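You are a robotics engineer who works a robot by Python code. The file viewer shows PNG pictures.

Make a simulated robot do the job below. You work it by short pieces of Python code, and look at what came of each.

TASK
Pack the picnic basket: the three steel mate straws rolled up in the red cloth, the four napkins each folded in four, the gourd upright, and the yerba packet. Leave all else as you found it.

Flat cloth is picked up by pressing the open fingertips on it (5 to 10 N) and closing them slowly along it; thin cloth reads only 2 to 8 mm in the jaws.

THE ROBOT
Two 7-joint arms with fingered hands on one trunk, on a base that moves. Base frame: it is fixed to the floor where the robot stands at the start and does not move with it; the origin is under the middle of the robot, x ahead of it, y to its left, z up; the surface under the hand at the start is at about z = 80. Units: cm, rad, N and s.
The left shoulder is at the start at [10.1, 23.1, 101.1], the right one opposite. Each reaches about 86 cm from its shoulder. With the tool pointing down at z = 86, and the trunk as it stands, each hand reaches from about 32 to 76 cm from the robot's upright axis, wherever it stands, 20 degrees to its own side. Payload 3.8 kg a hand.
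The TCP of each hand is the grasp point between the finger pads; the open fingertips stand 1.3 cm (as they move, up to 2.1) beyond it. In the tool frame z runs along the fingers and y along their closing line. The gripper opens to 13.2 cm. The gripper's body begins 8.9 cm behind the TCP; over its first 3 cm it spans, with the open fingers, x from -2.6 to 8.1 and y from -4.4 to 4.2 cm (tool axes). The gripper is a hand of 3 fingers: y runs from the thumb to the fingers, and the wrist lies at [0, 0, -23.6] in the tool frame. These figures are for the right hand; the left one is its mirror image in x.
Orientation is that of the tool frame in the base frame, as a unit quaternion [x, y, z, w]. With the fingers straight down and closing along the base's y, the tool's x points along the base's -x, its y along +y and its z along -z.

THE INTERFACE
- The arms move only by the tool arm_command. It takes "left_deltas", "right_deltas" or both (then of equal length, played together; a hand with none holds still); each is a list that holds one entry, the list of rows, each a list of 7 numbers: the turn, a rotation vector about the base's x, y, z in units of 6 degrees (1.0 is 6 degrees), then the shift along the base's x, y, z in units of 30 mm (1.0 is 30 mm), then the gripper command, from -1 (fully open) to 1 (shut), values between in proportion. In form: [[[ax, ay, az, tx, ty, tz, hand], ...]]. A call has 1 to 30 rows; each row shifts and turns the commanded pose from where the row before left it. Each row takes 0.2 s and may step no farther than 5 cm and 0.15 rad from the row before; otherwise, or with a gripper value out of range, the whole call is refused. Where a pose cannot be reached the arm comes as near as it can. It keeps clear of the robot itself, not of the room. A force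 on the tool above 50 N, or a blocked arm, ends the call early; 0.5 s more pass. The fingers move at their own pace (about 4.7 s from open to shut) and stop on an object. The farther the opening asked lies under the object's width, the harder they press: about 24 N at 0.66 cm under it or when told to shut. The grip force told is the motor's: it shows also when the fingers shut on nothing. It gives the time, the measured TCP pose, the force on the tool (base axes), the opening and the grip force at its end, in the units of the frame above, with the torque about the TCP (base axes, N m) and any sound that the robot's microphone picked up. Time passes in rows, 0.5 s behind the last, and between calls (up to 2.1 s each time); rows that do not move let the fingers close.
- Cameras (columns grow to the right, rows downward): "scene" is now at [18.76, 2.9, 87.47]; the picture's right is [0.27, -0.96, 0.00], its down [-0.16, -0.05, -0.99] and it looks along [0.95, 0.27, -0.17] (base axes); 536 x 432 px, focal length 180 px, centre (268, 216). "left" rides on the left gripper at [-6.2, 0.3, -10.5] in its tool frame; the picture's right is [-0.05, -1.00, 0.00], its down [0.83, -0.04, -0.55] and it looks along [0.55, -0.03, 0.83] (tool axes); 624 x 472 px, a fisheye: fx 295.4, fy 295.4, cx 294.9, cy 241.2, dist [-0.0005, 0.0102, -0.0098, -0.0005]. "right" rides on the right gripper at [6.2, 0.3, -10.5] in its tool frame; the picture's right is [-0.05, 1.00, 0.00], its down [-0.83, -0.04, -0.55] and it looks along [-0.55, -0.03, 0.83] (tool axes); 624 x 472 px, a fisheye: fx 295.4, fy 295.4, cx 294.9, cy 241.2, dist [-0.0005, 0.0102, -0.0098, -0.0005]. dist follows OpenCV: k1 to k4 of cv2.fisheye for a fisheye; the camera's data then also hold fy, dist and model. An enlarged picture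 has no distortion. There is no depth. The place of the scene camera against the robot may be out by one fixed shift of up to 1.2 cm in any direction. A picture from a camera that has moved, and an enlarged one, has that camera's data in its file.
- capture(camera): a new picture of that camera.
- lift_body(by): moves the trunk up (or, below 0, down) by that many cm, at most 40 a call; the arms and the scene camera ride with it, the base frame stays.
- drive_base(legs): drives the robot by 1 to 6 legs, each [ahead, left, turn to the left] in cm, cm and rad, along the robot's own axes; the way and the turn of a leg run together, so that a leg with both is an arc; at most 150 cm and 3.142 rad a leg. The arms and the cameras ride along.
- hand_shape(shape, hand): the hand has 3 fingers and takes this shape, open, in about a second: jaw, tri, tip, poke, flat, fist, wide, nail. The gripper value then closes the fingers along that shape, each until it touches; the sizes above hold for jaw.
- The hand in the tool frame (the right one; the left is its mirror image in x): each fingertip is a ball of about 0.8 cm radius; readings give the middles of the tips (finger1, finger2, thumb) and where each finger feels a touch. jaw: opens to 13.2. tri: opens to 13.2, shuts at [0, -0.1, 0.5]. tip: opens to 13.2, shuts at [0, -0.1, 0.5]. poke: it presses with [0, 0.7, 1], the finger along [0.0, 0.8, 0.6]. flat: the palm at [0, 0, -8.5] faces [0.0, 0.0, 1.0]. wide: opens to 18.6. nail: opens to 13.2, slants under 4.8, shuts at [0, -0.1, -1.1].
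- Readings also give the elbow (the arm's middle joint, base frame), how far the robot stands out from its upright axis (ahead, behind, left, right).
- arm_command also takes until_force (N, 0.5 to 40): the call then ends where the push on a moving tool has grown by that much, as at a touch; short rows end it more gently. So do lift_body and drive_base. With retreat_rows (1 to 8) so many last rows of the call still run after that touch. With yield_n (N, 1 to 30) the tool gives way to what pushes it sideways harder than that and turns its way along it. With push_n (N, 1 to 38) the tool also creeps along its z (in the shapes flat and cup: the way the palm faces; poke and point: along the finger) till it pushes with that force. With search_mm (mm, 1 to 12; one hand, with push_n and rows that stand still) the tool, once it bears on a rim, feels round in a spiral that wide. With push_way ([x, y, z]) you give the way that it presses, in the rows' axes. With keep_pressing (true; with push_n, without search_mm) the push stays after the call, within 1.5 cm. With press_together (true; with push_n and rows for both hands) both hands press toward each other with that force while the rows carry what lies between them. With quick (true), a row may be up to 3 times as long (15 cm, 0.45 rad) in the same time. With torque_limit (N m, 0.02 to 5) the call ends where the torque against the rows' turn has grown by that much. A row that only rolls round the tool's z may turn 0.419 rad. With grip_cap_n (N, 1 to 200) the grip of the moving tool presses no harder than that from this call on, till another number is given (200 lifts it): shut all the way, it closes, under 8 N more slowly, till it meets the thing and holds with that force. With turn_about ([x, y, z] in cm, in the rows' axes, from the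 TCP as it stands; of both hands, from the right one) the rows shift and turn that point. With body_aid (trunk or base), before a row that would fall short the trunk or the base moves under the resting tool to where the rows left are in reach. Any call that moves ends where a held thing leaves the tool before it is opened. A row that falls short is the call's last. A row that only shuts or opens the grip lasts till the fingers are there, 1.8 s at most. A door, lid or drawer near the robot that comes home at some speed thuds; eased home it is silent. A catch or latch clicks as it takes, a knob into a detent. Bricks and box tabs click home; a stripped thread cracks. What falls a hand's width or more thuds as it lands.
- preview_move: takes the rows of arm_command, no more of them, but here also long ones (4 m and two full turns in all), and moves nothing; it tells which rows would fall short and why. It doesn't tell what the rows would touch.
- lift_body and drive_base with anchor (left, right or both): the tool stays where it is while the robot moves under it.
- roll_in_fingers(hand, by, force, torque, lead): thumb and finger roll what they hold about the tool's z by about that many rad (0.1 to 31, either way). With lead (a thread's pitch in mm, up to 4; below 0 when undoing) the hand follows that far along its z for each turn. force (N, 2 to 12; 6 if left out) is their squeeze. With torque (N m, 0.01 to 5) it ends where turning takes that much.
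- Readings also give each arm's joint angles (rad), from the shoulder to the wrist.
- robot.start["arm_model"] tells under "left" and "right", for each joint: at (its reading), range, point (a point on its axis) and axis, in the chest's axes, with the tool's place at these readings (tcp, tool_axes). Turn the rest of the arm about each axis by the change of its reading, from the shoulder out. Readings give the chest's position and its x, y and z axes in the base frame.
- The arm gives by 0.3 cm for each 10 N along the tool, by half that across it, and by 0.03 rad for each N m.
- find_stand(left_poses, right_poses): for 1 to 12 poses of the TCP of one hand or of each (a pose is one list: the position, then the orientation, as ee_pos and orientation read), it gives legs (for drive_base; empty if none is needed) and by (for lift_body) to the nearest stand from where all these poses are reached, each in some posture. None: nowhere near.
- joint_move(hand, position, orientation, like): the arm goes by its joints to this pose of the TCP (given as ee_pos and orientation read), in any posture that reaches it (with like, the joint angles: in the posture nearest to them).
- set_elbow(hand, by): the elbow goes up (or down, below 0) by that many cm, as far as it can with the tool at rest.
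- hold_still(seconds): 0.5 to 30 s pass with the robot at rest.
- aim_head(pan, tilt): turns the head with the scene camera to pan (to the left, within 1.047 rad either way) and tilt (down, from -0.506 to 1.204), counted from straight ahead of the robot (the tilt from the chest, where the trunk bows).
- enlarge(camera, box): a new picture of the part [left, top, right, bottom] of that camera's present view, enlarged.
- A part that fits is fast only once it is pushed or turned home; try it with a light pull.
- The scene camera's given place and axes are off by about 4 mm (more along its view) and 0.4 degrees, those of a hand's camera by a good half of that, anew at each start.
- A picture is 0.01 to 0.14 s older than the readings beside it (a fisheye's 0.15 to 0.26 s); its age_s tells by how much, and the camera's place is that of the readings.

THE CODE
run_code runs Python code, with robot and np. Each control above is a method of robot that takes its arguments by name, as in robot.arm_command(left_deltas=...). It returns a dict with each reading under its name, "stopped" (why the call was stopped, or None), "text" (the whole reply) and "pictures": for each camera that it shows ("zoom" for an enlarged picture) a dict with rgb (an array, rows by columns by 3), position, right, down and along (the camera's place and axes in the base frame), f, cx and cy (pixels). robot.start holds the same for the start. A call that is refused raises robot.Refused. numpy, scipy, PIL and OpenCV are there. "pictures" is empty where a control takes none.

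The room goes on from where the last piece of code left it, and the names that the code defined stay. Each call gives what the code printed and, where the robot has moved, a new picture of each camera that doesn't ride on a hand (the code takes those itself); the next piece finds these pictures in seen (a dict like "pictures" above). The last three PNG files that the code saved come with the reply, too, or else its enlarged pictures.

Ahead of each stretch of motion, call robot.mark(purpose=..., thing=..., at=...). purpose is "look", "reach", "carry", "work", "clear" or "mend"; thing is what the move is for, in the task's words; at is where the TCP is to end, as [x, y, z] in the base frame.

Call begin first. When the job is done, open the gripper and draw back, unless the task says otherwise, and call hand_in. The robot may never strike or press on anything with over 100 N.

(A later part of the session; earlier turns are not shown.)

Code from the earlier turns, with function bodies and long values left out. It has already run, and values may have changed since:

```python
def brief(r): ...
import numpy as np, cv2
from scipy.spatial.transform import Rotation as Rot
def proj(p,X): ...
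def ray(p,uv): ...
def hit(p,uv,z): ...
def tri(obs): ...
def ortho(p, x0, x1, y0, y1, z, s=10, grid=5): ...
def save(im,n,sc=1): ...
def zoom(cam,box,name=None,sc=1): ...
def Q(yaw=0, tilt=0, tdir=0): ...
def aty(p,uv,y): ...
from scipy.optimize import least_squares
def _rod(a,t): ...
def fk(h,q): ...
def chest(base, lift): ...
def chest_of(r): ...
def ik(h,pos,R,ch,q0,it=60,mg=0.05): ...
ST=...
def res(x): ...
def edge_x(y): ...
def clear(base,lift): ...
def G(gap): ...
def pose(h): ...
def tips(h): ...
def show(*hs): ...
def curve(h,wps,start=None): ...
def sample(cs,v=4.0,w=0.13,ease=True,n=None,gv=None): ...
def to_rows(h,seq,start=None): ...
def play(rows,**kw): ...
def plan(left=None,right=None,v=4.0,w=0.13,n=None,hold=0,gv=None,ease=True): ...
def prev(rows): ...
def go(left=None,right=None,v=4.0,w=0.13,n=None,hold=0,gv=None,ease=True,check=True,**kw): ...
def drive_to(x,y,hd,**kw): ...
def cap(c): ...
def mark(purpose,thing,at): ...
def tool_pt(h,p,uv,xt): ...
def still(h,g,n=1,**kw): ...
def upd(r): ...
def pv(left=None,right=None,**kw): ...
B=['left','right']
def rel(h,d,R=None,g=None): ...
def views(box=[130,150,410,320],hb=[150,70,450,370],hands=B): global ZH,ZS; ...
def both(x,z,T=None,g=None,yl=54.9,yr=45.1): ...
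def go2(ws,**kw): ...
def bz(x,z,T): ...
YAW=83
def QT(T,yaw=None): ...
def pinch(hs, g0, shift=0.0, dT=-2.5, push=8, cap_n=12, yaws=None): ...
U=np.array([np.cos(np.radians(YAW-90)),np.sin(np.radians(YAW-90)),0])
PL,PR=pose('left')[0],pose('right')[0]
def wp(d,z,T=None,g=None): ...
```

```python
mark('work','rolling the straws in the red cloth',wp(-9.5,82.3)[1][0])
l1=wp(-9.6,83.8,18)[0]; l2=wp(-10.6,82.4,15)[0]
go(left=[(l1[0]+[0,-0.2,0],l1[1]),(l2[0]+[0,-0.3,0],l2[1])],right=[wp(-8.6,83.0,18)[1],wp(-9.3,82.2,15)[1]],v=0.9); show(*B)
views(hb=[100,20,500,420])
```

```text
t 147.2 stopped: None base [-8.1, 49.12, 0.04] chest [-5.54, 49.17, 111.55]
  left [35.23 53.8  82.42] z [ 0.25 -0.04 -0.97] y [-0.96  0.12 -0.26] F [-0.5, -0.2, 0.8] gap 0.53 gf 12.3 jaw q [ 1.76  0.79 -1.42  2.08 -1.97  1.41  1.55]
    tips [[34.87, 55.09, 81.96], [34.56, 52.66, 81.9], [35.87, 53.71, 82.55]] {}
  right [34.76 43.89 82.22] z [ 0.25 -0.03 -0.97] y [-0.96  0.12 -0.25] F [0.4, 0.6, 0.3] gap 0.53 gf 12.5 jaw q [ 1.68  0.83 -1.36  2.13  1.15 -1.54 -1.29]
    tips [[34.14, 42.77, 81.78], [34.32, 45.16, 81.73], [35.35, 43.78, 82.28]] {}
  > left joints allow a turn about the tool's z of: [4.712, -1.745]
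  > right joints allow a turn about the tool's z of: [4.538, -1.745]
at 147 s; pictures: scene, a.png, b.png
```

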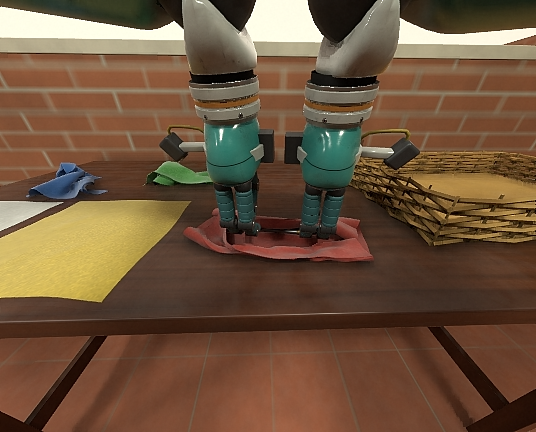

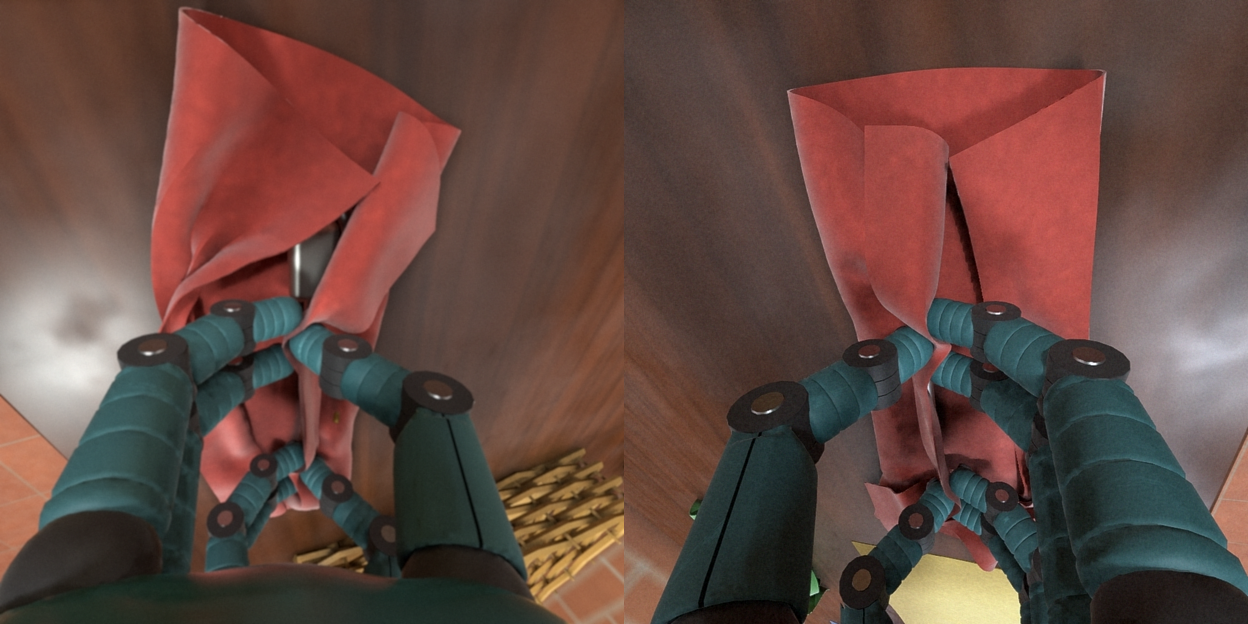

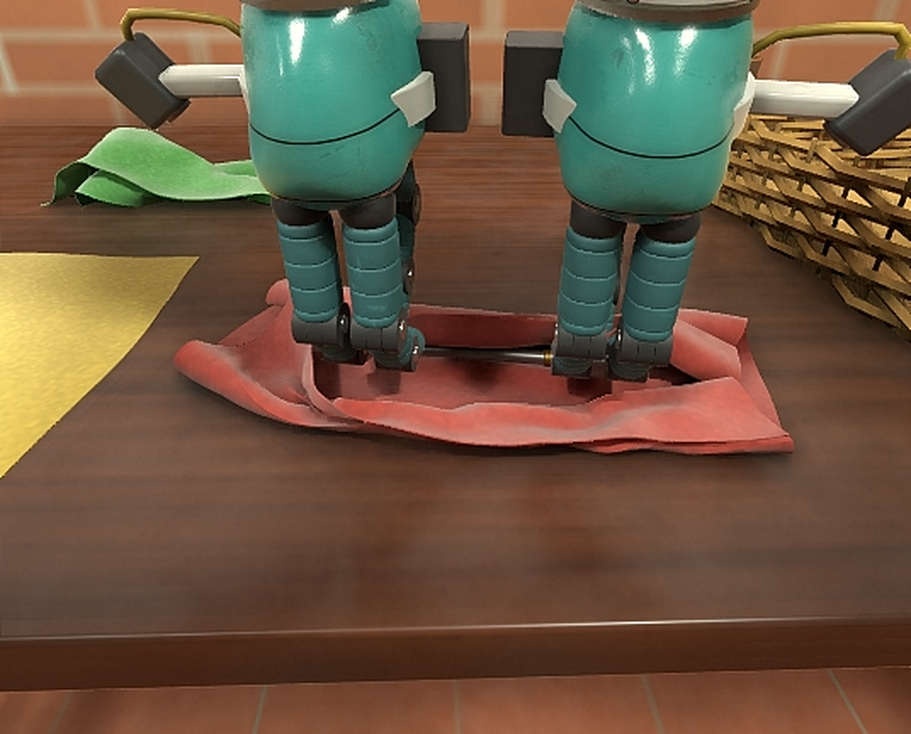

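```python
mark('clear','red cloth',[34.4,43.9,85])
go(left=[rel('left',[-0.3,0,0.2],None,G(1.5))],right=[rel('right',[-0.3,0,0.2],None,G(1.5))],n=1,hold=1)
mark('reach','near edge of the red cloth',[30.5,43,86])
go(left=[rel('left',[-0.3,0,2.2],QT(10),None),((31,54,86.5),Q(88,0),G(3.0))],right=[rel('right',[-0.3,0,2.2],QT(10),None),((30.5,43,86.5),Q(88,0),G(3.0))],v=1.6,hold=1); show(*B)
views(hb=[100,20,500,420],box=[170,190,390,280])
L=cap('left'); Rr=cap('right')
save(np.hstack([ortho(L,22,46,44,66,80.6,s=30,grid=1),ortho(Rr,22,46,32,54,80.6,s=30,grid=1)]),'c.png')
```

```text
t 149.7 stopped: None base [-8.1, 49.13, 0.04] chest [-5.53, 49.19, 111.62]
  left [30.96 54.03 86.59] z [ 0.  0. -1.] y [-1.    0.03 -0.  ] F [-0.1, 0.5, 0.3] gap 2.91 gf 0.0 jaw q [ 1.82  0.79 -1.33  2.03 -1.6   1.51  1.56]
    tips [[28.71, 55.32, 86.15], [28.57, 52.91, 86.08], [33.36, 53.92, 86.25]] {}
  right [30.42 43.03 86.53] z [ 0. -0. -1.] y [-1.    0.03 -0.  ] F [0.3, 0.0, -0.2] gap 3.04 gf 0.1 jaw q [ 1.71  0.9  -1.23  2.14  1.51 -1.57 -1.46]
    tips [[28.05, 41.95, 85.93], [28.12, 44.31, 86.06], [32.83, 42.92, 86.17]] {}
  > left joints allow a turn about the tool's z of: [4.538, -1.396]
  > right joints allow a turn about the tool's z of: [4.538, -1.396]
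at 150 s; pictures: scene, a.png, b.png, c.png
```

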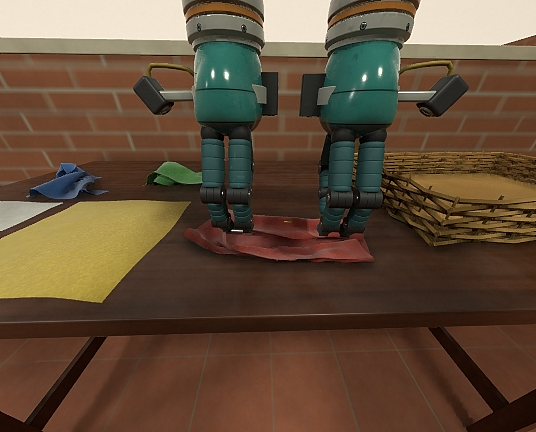

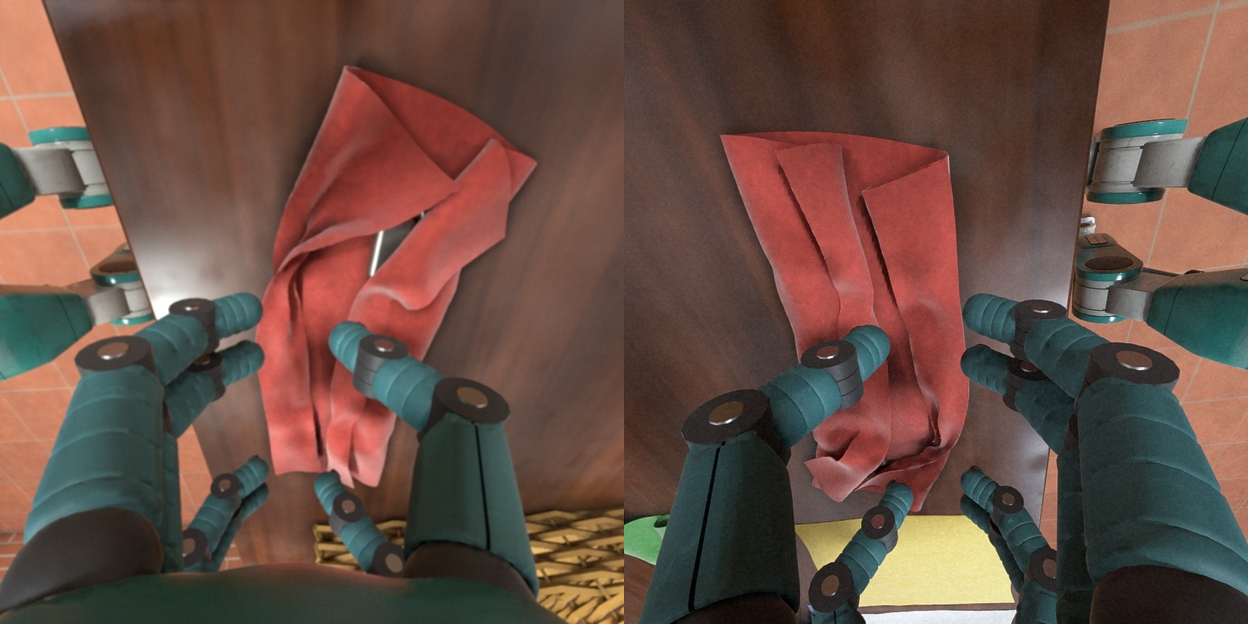

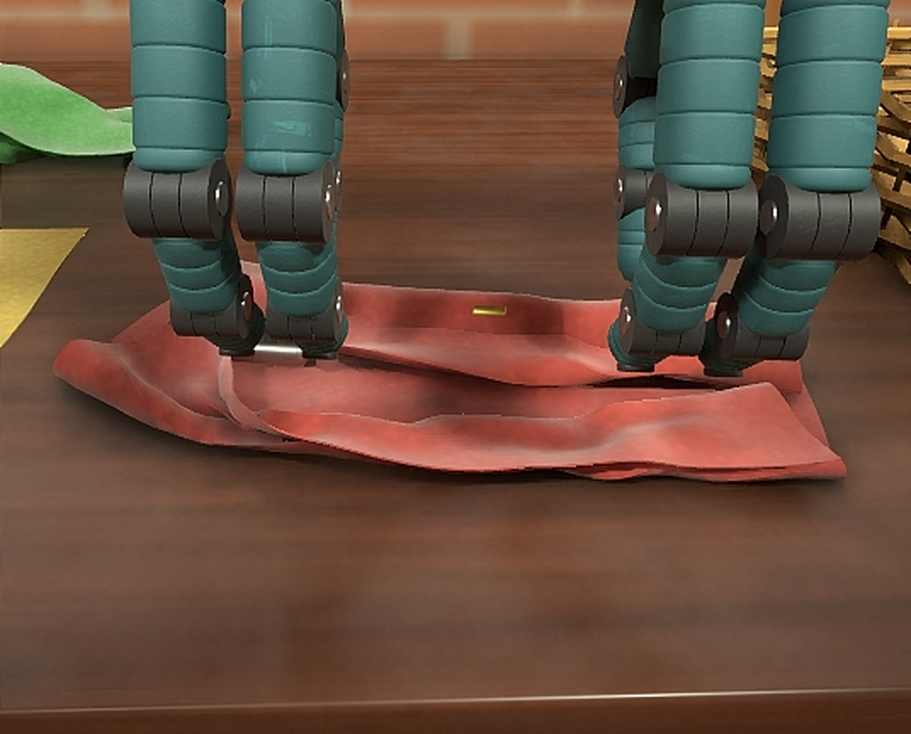

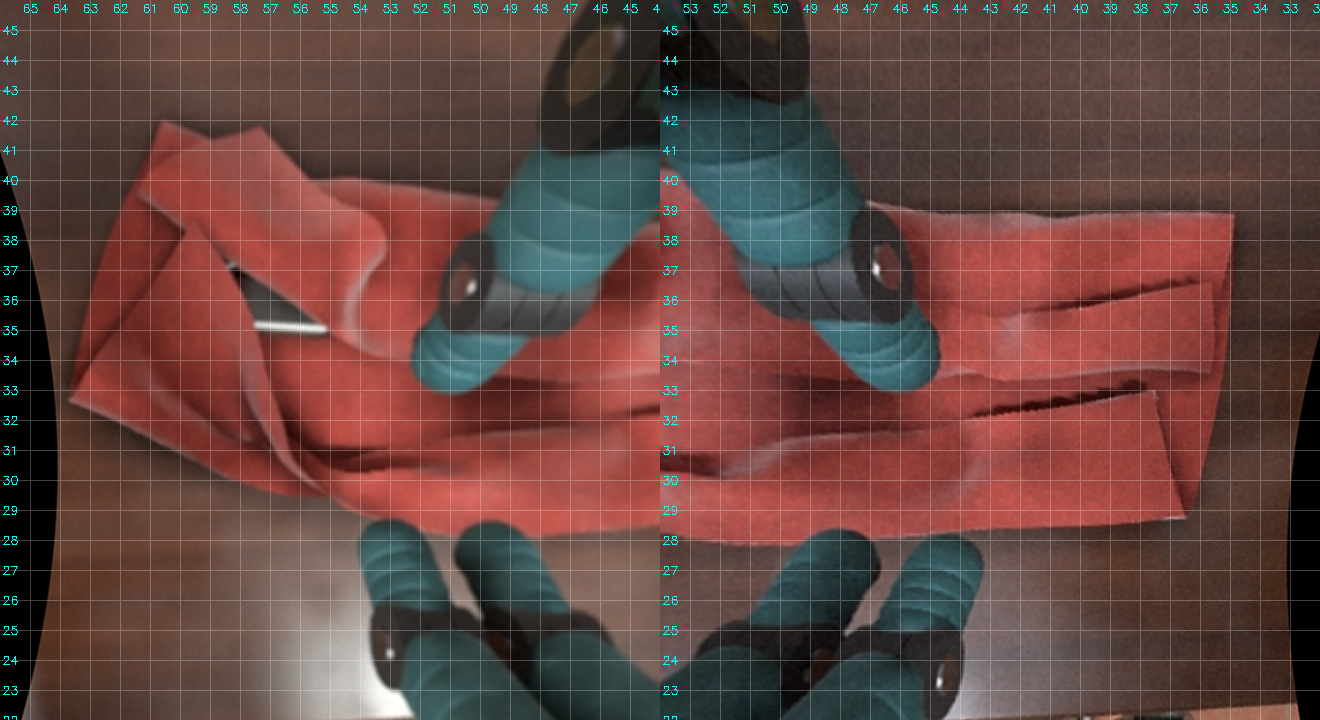

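```python
ZL=zoom('left',[230,90,430,290]); ZR=zoom('right',[230,270,370,410])
save(np.hstack([ZL['rgb'],ZR['rgb']]),'a.png',1.25)
Z1=zoom('scene',[175,210,275,275],'b.png',1.8)
ZR2=zoom('right',[220,90,400,270]); ZL2=zoom('left',[240,250,370,380])
save(np.hstack([ZL2['rgb'],ZR2['rgb']]),'c.png',1.25)
```

```text
at 150 s; pictures: a.png, b.png, c.png
```

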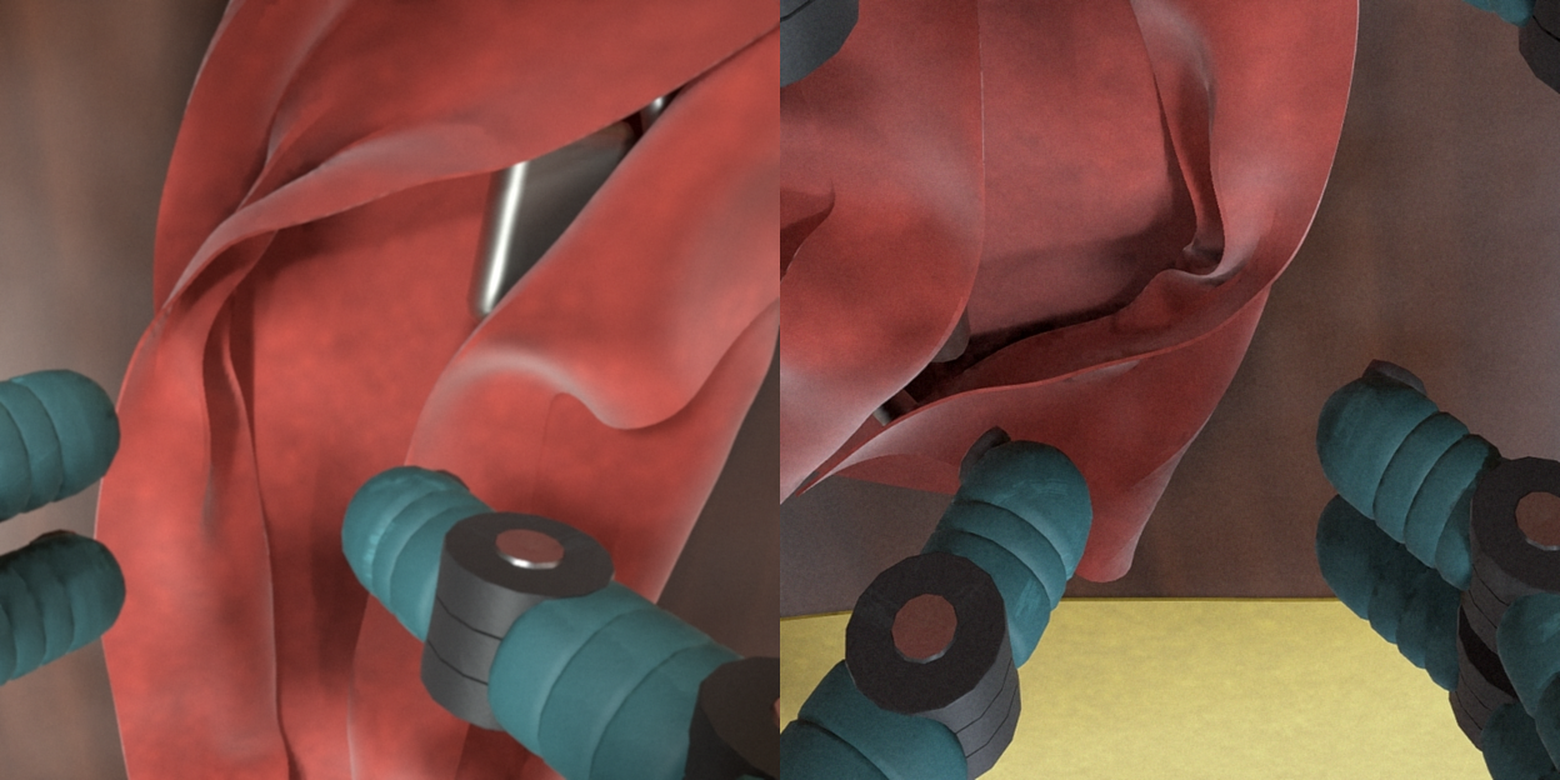

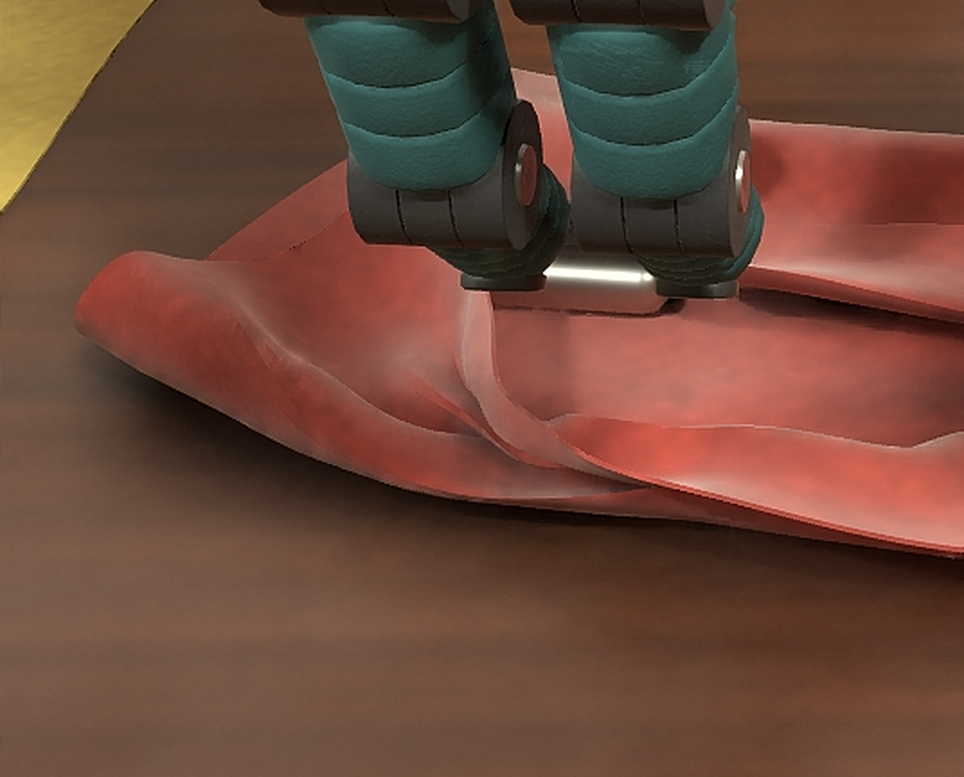

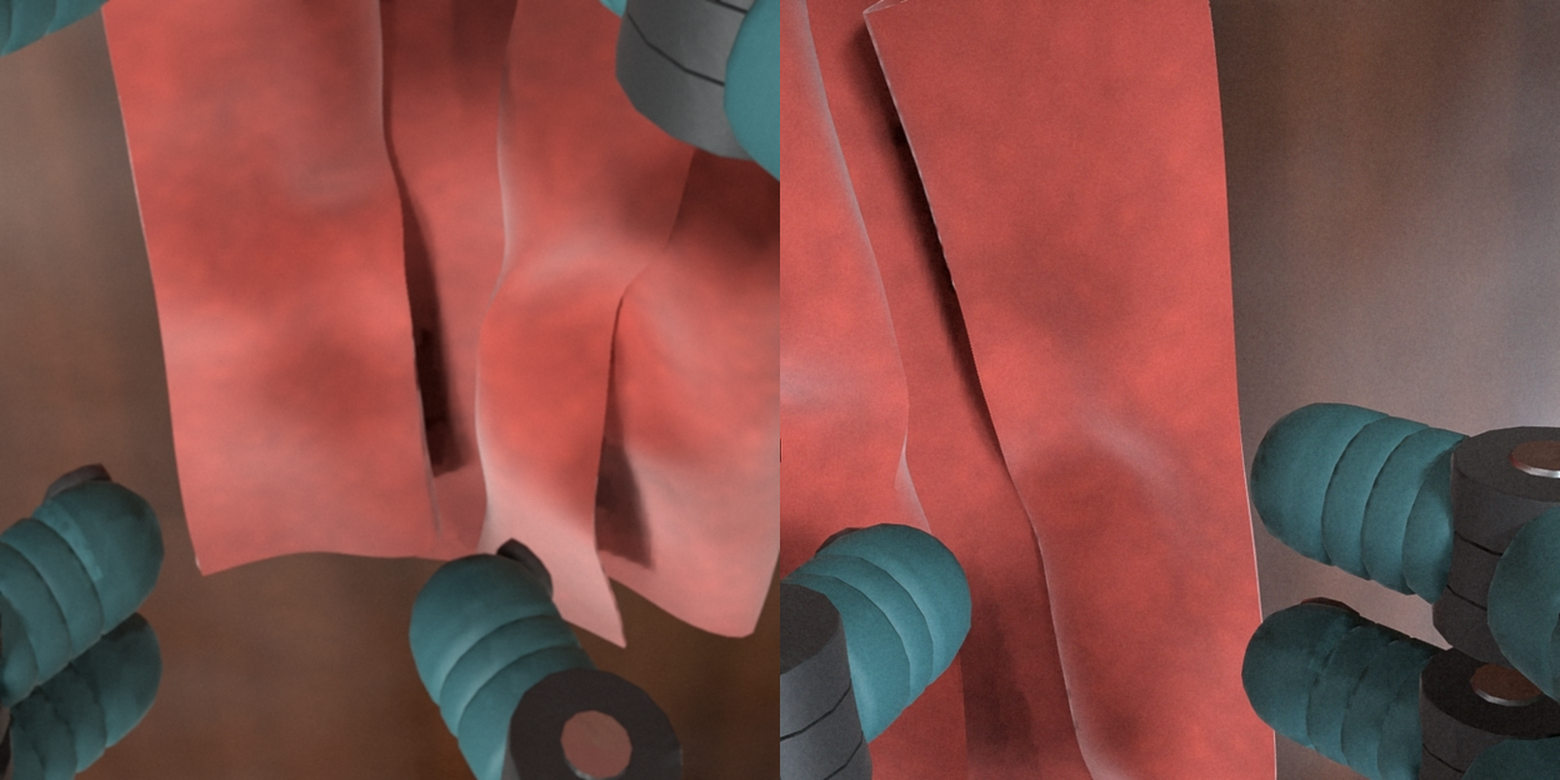

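```python
def match(pa,pts,pb,poly,n=40):
    poly=np.array(poly,float); dense=np.vstack([np.linspace(poly[i],poly[i+1],n) for i in range(len(poly)-1)]); out=[]
    for a in pts:
        best=min((tri([(pa,a),(pb,b)]) for b in dense),key=lambda t:t[1][0]); out.append(best[0]); print(np.round(a),best)
    return np.array(out)
E1=match(ZL,np.array([(180,290),(230,245),(320,215),(400,188),(500,170),(600,133)])/1.25,ZR,(np.array([(1290,255),(1265,285),(1230,325),(1180,347),(1100,368),(1000,386),(920,405),(830,465),(785,495)])-[780,0])/1.25)
```

```text
[144. 232.] (array([29.98, 55.85, 82.01]), array([0., 0.]))
[184. 196.] (array([30.74, 56.5 , 81.92]), array([0., 0.]))
[256. 172.] (array([32.05, 56.95, 81.93]), array([0., 0.]))
[320. 150.] (array([33.19, 57.32, 81.84]), array([0.01, 0.01]))
[400. 136.] (array([34.59, 57.59, 81.88]), array([0.01, 0.01]))
[480. 106.] (array([35.93, 58.1 , 81.91]), array([0., 0.]))
at 150 s; pictures: none, as the robot has not moved
```

```python
mark('reach','near edge of the red cloth',[33,57.45,82])
go(left=[((32.6,57,85.5),Q(35),G(2.2)),((33.0,57.45,83.6),Q(18),None),((33.0,57.45,81.9),None,None)],v=1.5,w=0.145)
mark('work','near edge of the red cloth',[33,57.45,82])
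still('left',1.0,2); show('left')
views(hb=[170,120,430,400],box=[170,190,390,280])
```

```text
t 153.9 stopped: None base [-8.1, 49.13, 0.04] chest [-5.55, 49.16, 111.65]
  left [33.08 57.45 81.87] z [ 0.  0. -1.] y [-0.31  0.95  0.  ] F [0.3, 0.4, 0.3] gap 0.0 gf 11.8 jaw q [ 1.73  0.85 -1.39  1.98 -1.69  1.43  0.23]
    tips [[34.14, 58.07, 81.34], [31.83, 57.34, 81.26], [33.24, 56.95, 81.47]] {}
  > left joints allow a turn about the tool's z of: [3.142, -2.793]
at 154 s; pictures: scene, a.png, b.png
```

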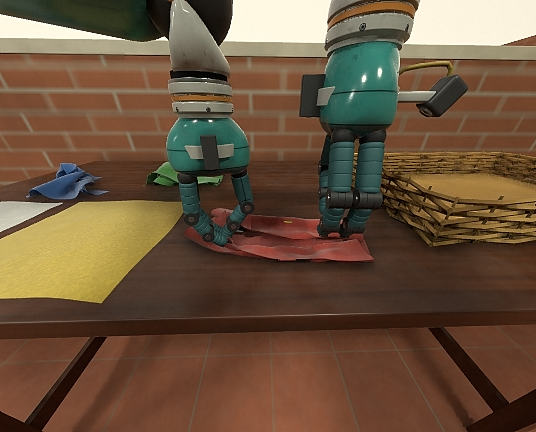

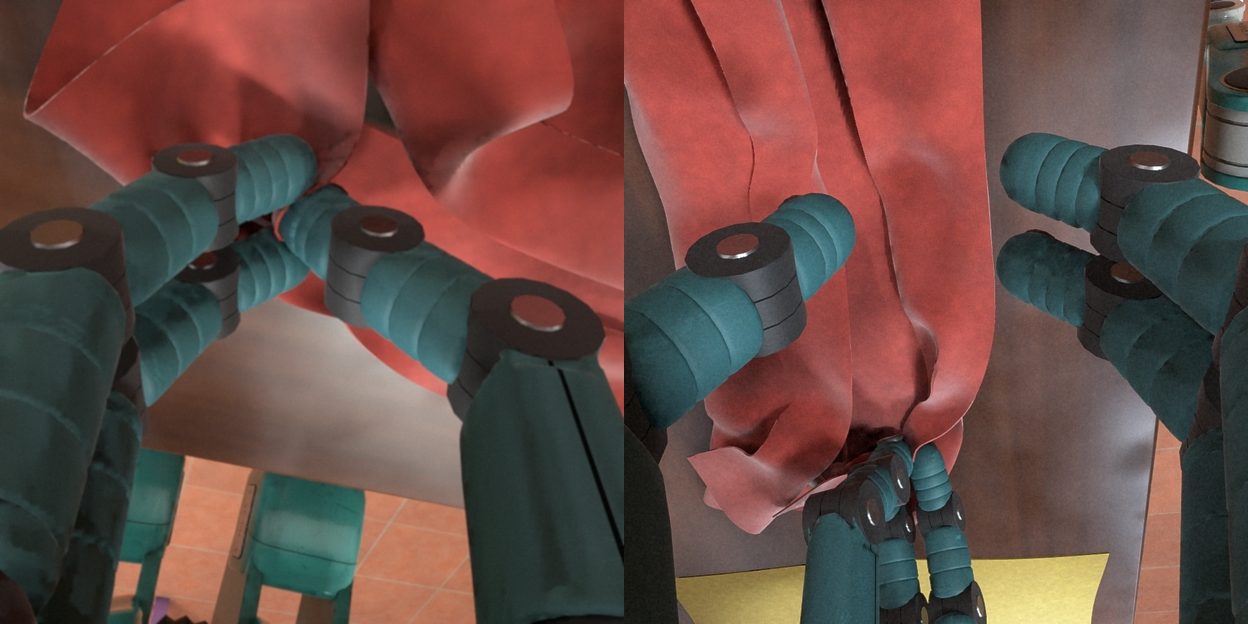

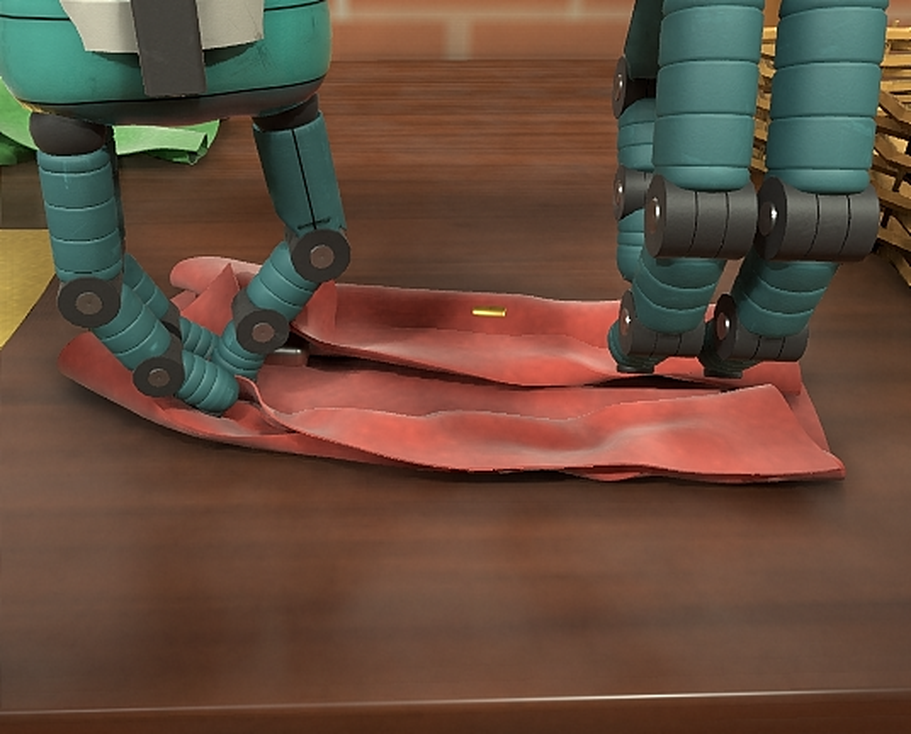

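```python
mark('work','near edge of the red cloth',[29.5,56,87.5])
go(left=[((32.6,57.3,83.6),Q(25),None),((29.5,56.2,87.5),Q(85),None)],v=1.2,w=0.13); show('left')
views(hb=[120,60,480,420],box=[150,150,400,290])
```

```text
t 156.5 stopped: None base [-8.1, 49.13, 0.04] chest [-5.52, 49.16, 111.59]
  left [29.47 56.21 87.52] z [ 0.    0.01 -1.  ] y [-1.    0.09  0.  ] F [0.1, 0.9, 0.1] gap 0.0 gf 12.3 jaw q [ 1.81  0.86 -1.3   2.12 -1.58  1.52  1.52]
    tips [[29.32, 57.43, 87.0], [29.3, 55.08, 87.05], [30.0, 56.15, 87.12]] {}
  > left joints allow a turn about the tool's z of: [4.538, -1.396]
at 157 s; pictures: scene, a.png, b.png
```

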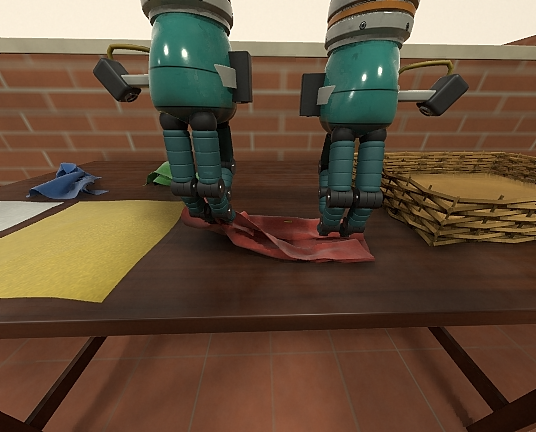

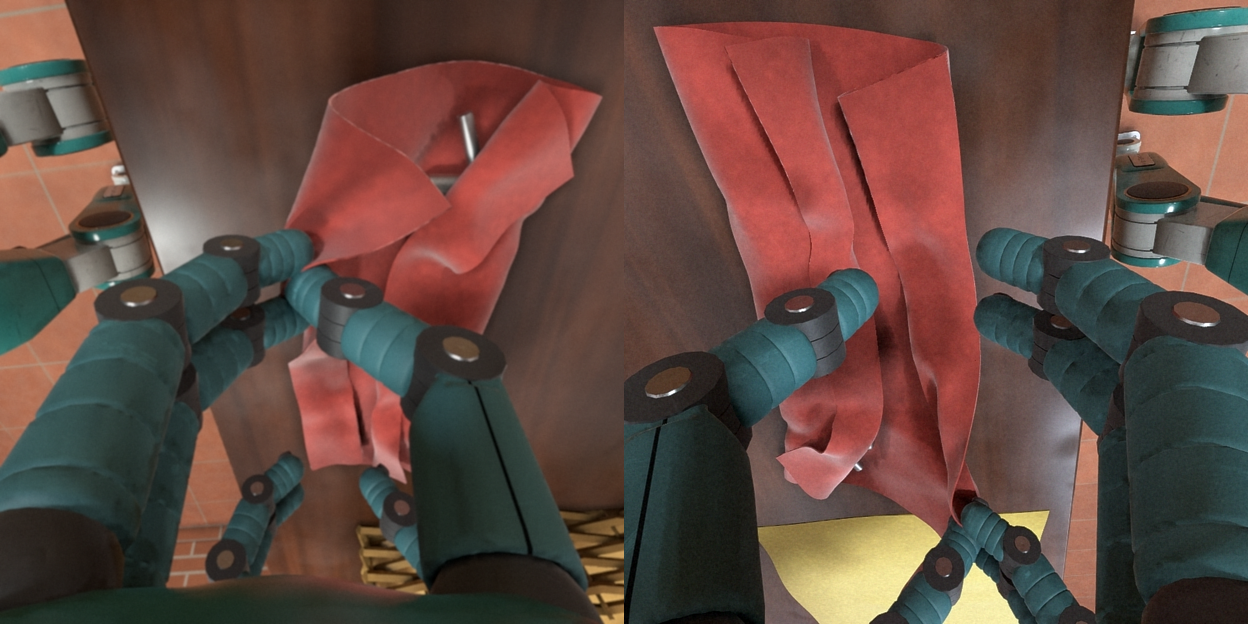

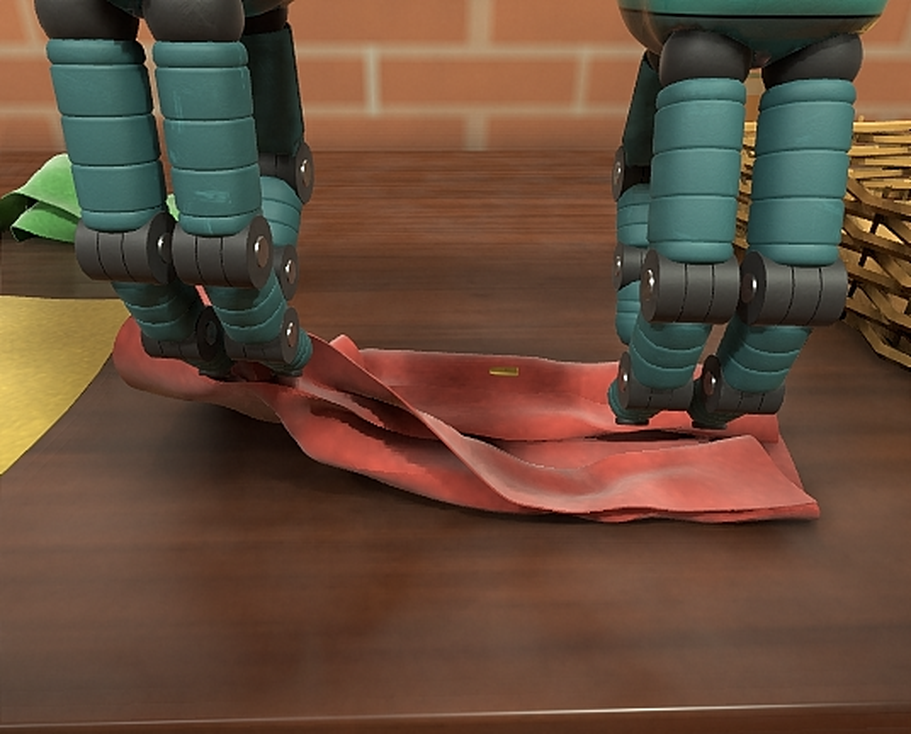

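```python
go(left=[((29.5,55.6,91.0),Q(88),None)],v=1.0); show('left')
views(hb=[120,60,480,420],box=[150,130,400,290])
```

```text
t 157.9 stopped: None base [-8.1, 49.12, 0.04] chest [-5.52, 49.17, 111.59]
  left [29.52 55.59 91.01] z [ 0. -0. -1.] y [-1.    0.03 -0.  ] F [0.2, 0.6, -0.4] gap 0.0 gf 11.8 jaw q [ 1.87  0.87 -1.25  2.11 -1.5   1.56  1.58]
    tips [[29.39, 56.81, 90.4], [29.43, 54.45, 90.55], [30.05, 55.56, 90.61]] {}
  > left joints allow a turn about the tool's z of: [4.538, -1.396]
at 159 s; pictures: scene, a.png, b.png
```

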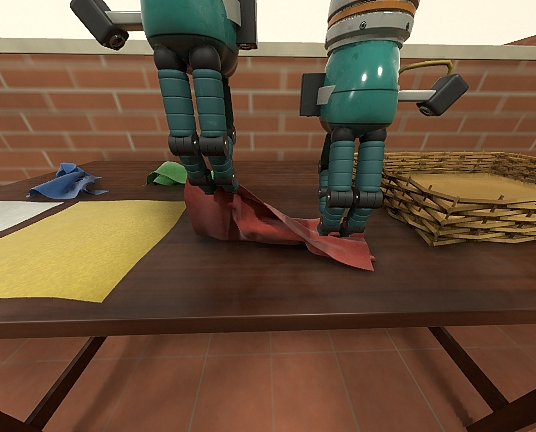

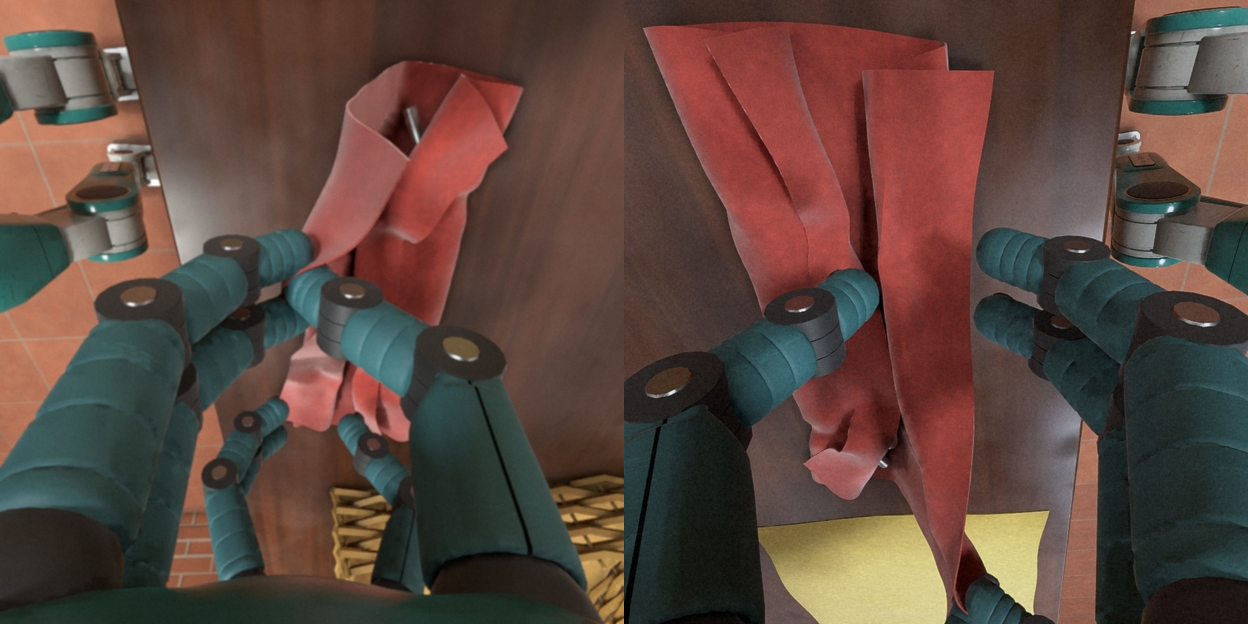

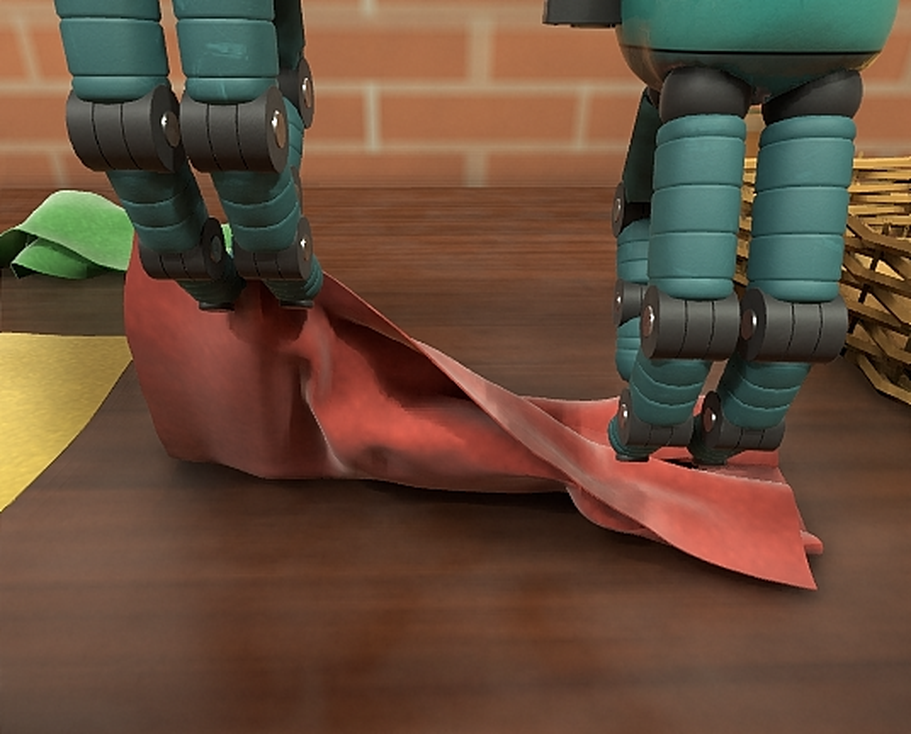

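```python
def nail(h,i):
    p,R=pose(h); t=np.array(ST[h+'_fingertips'][i]); return p+R.apply(t+[0,0.1,0.9])
obs=[(nail('right',0),(712,460)),(nail('right',1),(632,457)),(nail('left',0),(217,306)),(nail('left',1),(295,305))]
c,_=tri([(ZH['right'],(993-624,71)),(ZH['left'],(290,422))]); print('corner',c,_)
c2=hit(ZH['right'],(993-624,71),80.0); print(c2)
obs.append((c2,(812,588)))
def shifted(p,d): q=dict(p); q['position']=np.array(p['position'])+d; return q
f=least_squares(lambda d: np.concatenate([proj(shifted(ZS,d),X)-np.array(uv)/1.7 for X,uv in obs]+[d*1.5]),[0,0,0]); print(f.x,f.fun)
DS=f.x
E1=match(shifted(ZS,DS),np.array([(400,335),(470,400),(560,470),(640,525),(720,568)])/1.7,ZH['right'],np.array([(993,71),(985,140),(975,210),(970,280),(972,380),(972,470),(965,540)])-[624,0])
```

```text
corner [28.25 37.3  80.98] [0.8 0.8]
[27.3  37.23 80.  ]
[-1.14 -0.11 -0.29] [-5.93  0.49 -3.75 -1.58  2.89 -1.35  2.15 -3.16  4.86  6.29 -1.71 -0.17 -0.44]
[235. 197.] (array([29.33, 51.4 , 88.53]), array([0., 0.]))
[276. 235.] (array([28.97, 49.17, 86.46]), array([0.02, 0.02]))
[329. 276.] (array([28.71, 46.15, 84.04]), array([0.01, 0.01]))
[376. 309.] (array([28.38, 43.3 , 82.06]), array([0., 0.]))
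[424. 334.] (array([27.85, 40.52, 80.72]), array([0.01, 0.01]))
at 159 s; pictures: none, as the robot has not moved
```

```python
Rp=Rot.from_euler('x',22,degrees=True)*Q(90,50)
tc=np.array([29.7,44.9,83.5])
print(Rp.apply([[1.2,2.4,.5],[-1.2,2.4,.5],[0,-2.4,.4],[1.2,3.9,-1.5],[1.2,5.3,-4.2]])+tc)
mark('reach','near edge of the red cloth',tc)
try:
    go(right=[((27.6,43.2,87),Rot.from_euler('x',14,degrees=True)*Q(90,30),G(3.2)),(tc+[-1.5,-0.3,1.0],Rp,None),(tc,None,None)],v=1.5); show('right')
    views(hb=[120,60,480,420],box=[150,130,400,290])
except RuntimeError as e: print(e)
```

```text
[[28.54 44.6  81.05]
 [28.54 46.82 81.95]
 [31.55 44.31 84.97]
 [26.04 44.55 81.17]
 [23.08 44.3  81.79]]
not moved: right hand would fall short: row 5, 6, 7, 8 (row 5: joint 4, 6 at its end (1 is at the shoulder); short by 0.2 cm and 0.122 rad; the last pose is in reach with the trunk moved by 5.0 cm; with body_aid the robot looks for a place from which the rows are in reach)
right fingertips at the last pose, as now bent (base frame): [[28.6, 44.6, 81.1], [28.6, 46.8, 82.0], [31.6, 44.3, 85.0]]
at 159 s; pictures: scene
```

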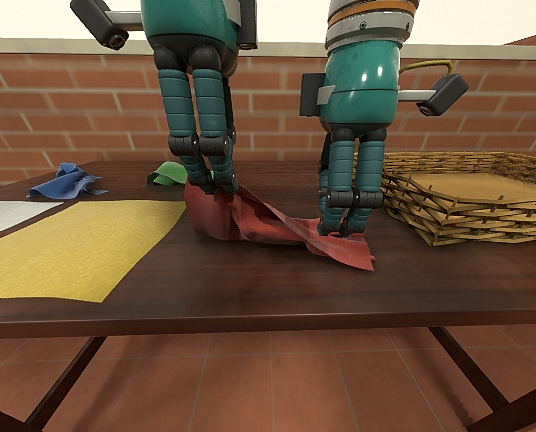

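```python
for yaw,T,roll in [(90,35,22),(90,40,22),(90,40,30),(105,45,15),(105,40,22),(110,50,15)]:
    Rp=Rot.from_euler('x',roll,degrees=True)*QT(T,yaw)
    print(yaw,T,roll,pv(right=[(tc+[-1.5,-0.5,1.6],Rp,G(3.2)),(tc,None,None)],v=1.5),(Rp.apply([[1.2,2.4,.5],[-1.2,2.4,.5],[0,-2.4,.4]])+tc).round(1).tolist())
```

```text
90 35 22 (8, ['right hand would fall short: row 5, 6 (row 5: joint 4 at its end (1 is at the shoulder); short by 0.4 cm and 0.122 rad; the last pose is in reach with the trunk moved by 5.0 cm; with body_aid the robot looks for a place from which the rows are in reach)']) [[28.0, 44.5, 81.4], [28.0, 46.7, 82.3], [31.9, 44.5, 84.5]]
90 40 22 (9, ['right hand would fall short: row 5, 6, 7 (row 5: joint 4, 6 at its end (1 is at the shoulder); short by 0.4 cm and 0.122 rad; the last pose is in reach with the trunk moved by 5.0 cm; with body_aid the robot looks for a place from which the rows are in reach)']) [[28.2, 44.5, 81.3], [28.2, 46.7, 82.2], [31.8, 44.4, 84.6]]
90 40 30 (10, ['right hand would fall short: row 5, 6, 7, 8 (row 5: joint 4 at its end (1 is at the shoulder); short by 0.3 cm and 0.105 rad; the last pose is in reach with the trunk moved by 5.0 cm; with body_aid the robot looks for a place from which the rows are in reach)']) [[28.2, 44.8, 81.2], [28.2, 46.9, 82.4], [31.8, 44.3, 84.6]]
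105 45 15 (10, ['right hand would fall short: row 5, 6, 7, 8 (row 5: joint 4, 6 at its end (1 is at the shoulder); short by 0.3 cm and 0.105 rad; the last pose is in reach with the trunk moved by 5.0 cm; with body_aid the robot looks for a place from which the rows are in reach)']) [[28.7, 44.0, 81.1], [28.1, 46.2, 81.7], [31.6, 45.0, 85.0]]
105 40 22 (10, ['right hand would fall short: row 5, 6, 7, 8 (row 5: joint 4, 6 at its end (1 is at the shoulder); short by 0.3 cm and 0.105 rad; the last pose is in reach with the trunk moved by 5.0 cm; with body_aid the robot looks for a place from which the rows are in reach)']) [[28.5, 44.2, 81.1], [27.9, 46.3, 82.0], [31.7, 44.9, 84.8]]
110 50 15 (11, ['right hand would fall short: row 5, 6, 7, 8, 9 (row 5: joint 4, 6 at its end (1 is at the shoulder); short by 0.3 cm and 0.105 rad; the last pose is in reach with the trunk moved by 5.0 cm; with body_aid the robot looks for a place from which the rows are in reach)']) [[29.0, 44.0, 81.0], [28.2, 46.2, 81.6], [31.4, 45.1, 85.2]]
at 159 s; pictures: scene
```

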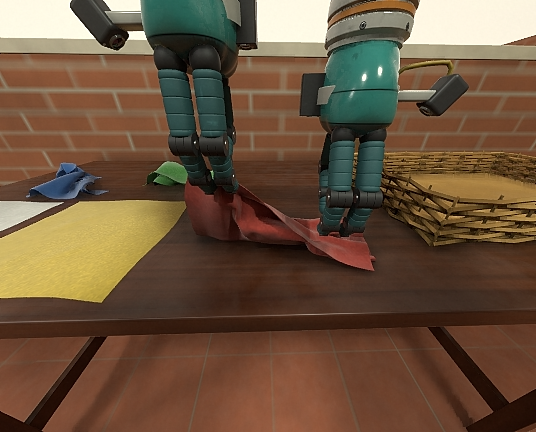

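```python
mark('reach','near edge of the red cloth',tc)
upd(robot.lift_body(by=6,anchor='both')); show(*B)
Rp=Rot.from_euler('x',22,degrees=True)*Q(90,45)
w=[(tc+[-1.5,-0.5,1.8],Rp,G(3.2)),(tc,None,None)]
print(pv(right=w,v=1.5))
go(right=w,v=1.5); show('right')
views(hb=[120,60,480,420],box=[150,150,400,330])
```

```text
t 161.1 stopped: None base [-8.1, 49.12, 0.04] chest [-9.41, 49.02, 117.76]
  left [29.51 55.58 90.84] z [-0. -0. -1.] y [-1.    0.03 -0.  ] F [0.4, 0.7, 0.2] gap 0.0 gf 12.3 jaw q [ 1.61  0.76 -1.42  1.95 -1.61  1.41  1.46]
    tips [[29.23, 56.88, 90.23], [29.41, 54.44, 90.38], [30.04, 55.55, 90.44]] {}
  right [30.43 43.05 86.37] z [-0. -0. -1.] y [-1.    0.03 -0.  ] F [0.2, -0.3, 0.4] gap 3.07 gf 0.1 jaw q [ 1.47  0.78 -1.39  1.94  1.41 -1.41 -1.59]
    tips [[28.06, 41.97, 85.77], [28.13, 44.33, 85.91], [32.84, 42.94, 86.0]] {}
(10, ['every row is in reach'])
t 163.7 stopped: None base [-8.1, 49.12, 0.04] chest [-9.44, 49.02, 117.76]
  right [29.72 44.87 83.65] z [ 0.71  0.26 -0.65] y [-0.7   0.26 -0.66] F [1.0, 0.4, 1.6] gap 3.13 gf 0.1 jaw q [ 1.13  0.78 -1.64  2.36  0.   -1.49 -0.93]
    tips [[28.51, 44.57, 81.29], [28.39, 46.73, 82.19], [31.68, 44.3, 84.99]] {}
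  > right joints allow a turn about the tool's z of: [4.014, -3.316]
at 164 s; pictures: scene, a.png, b.png
```

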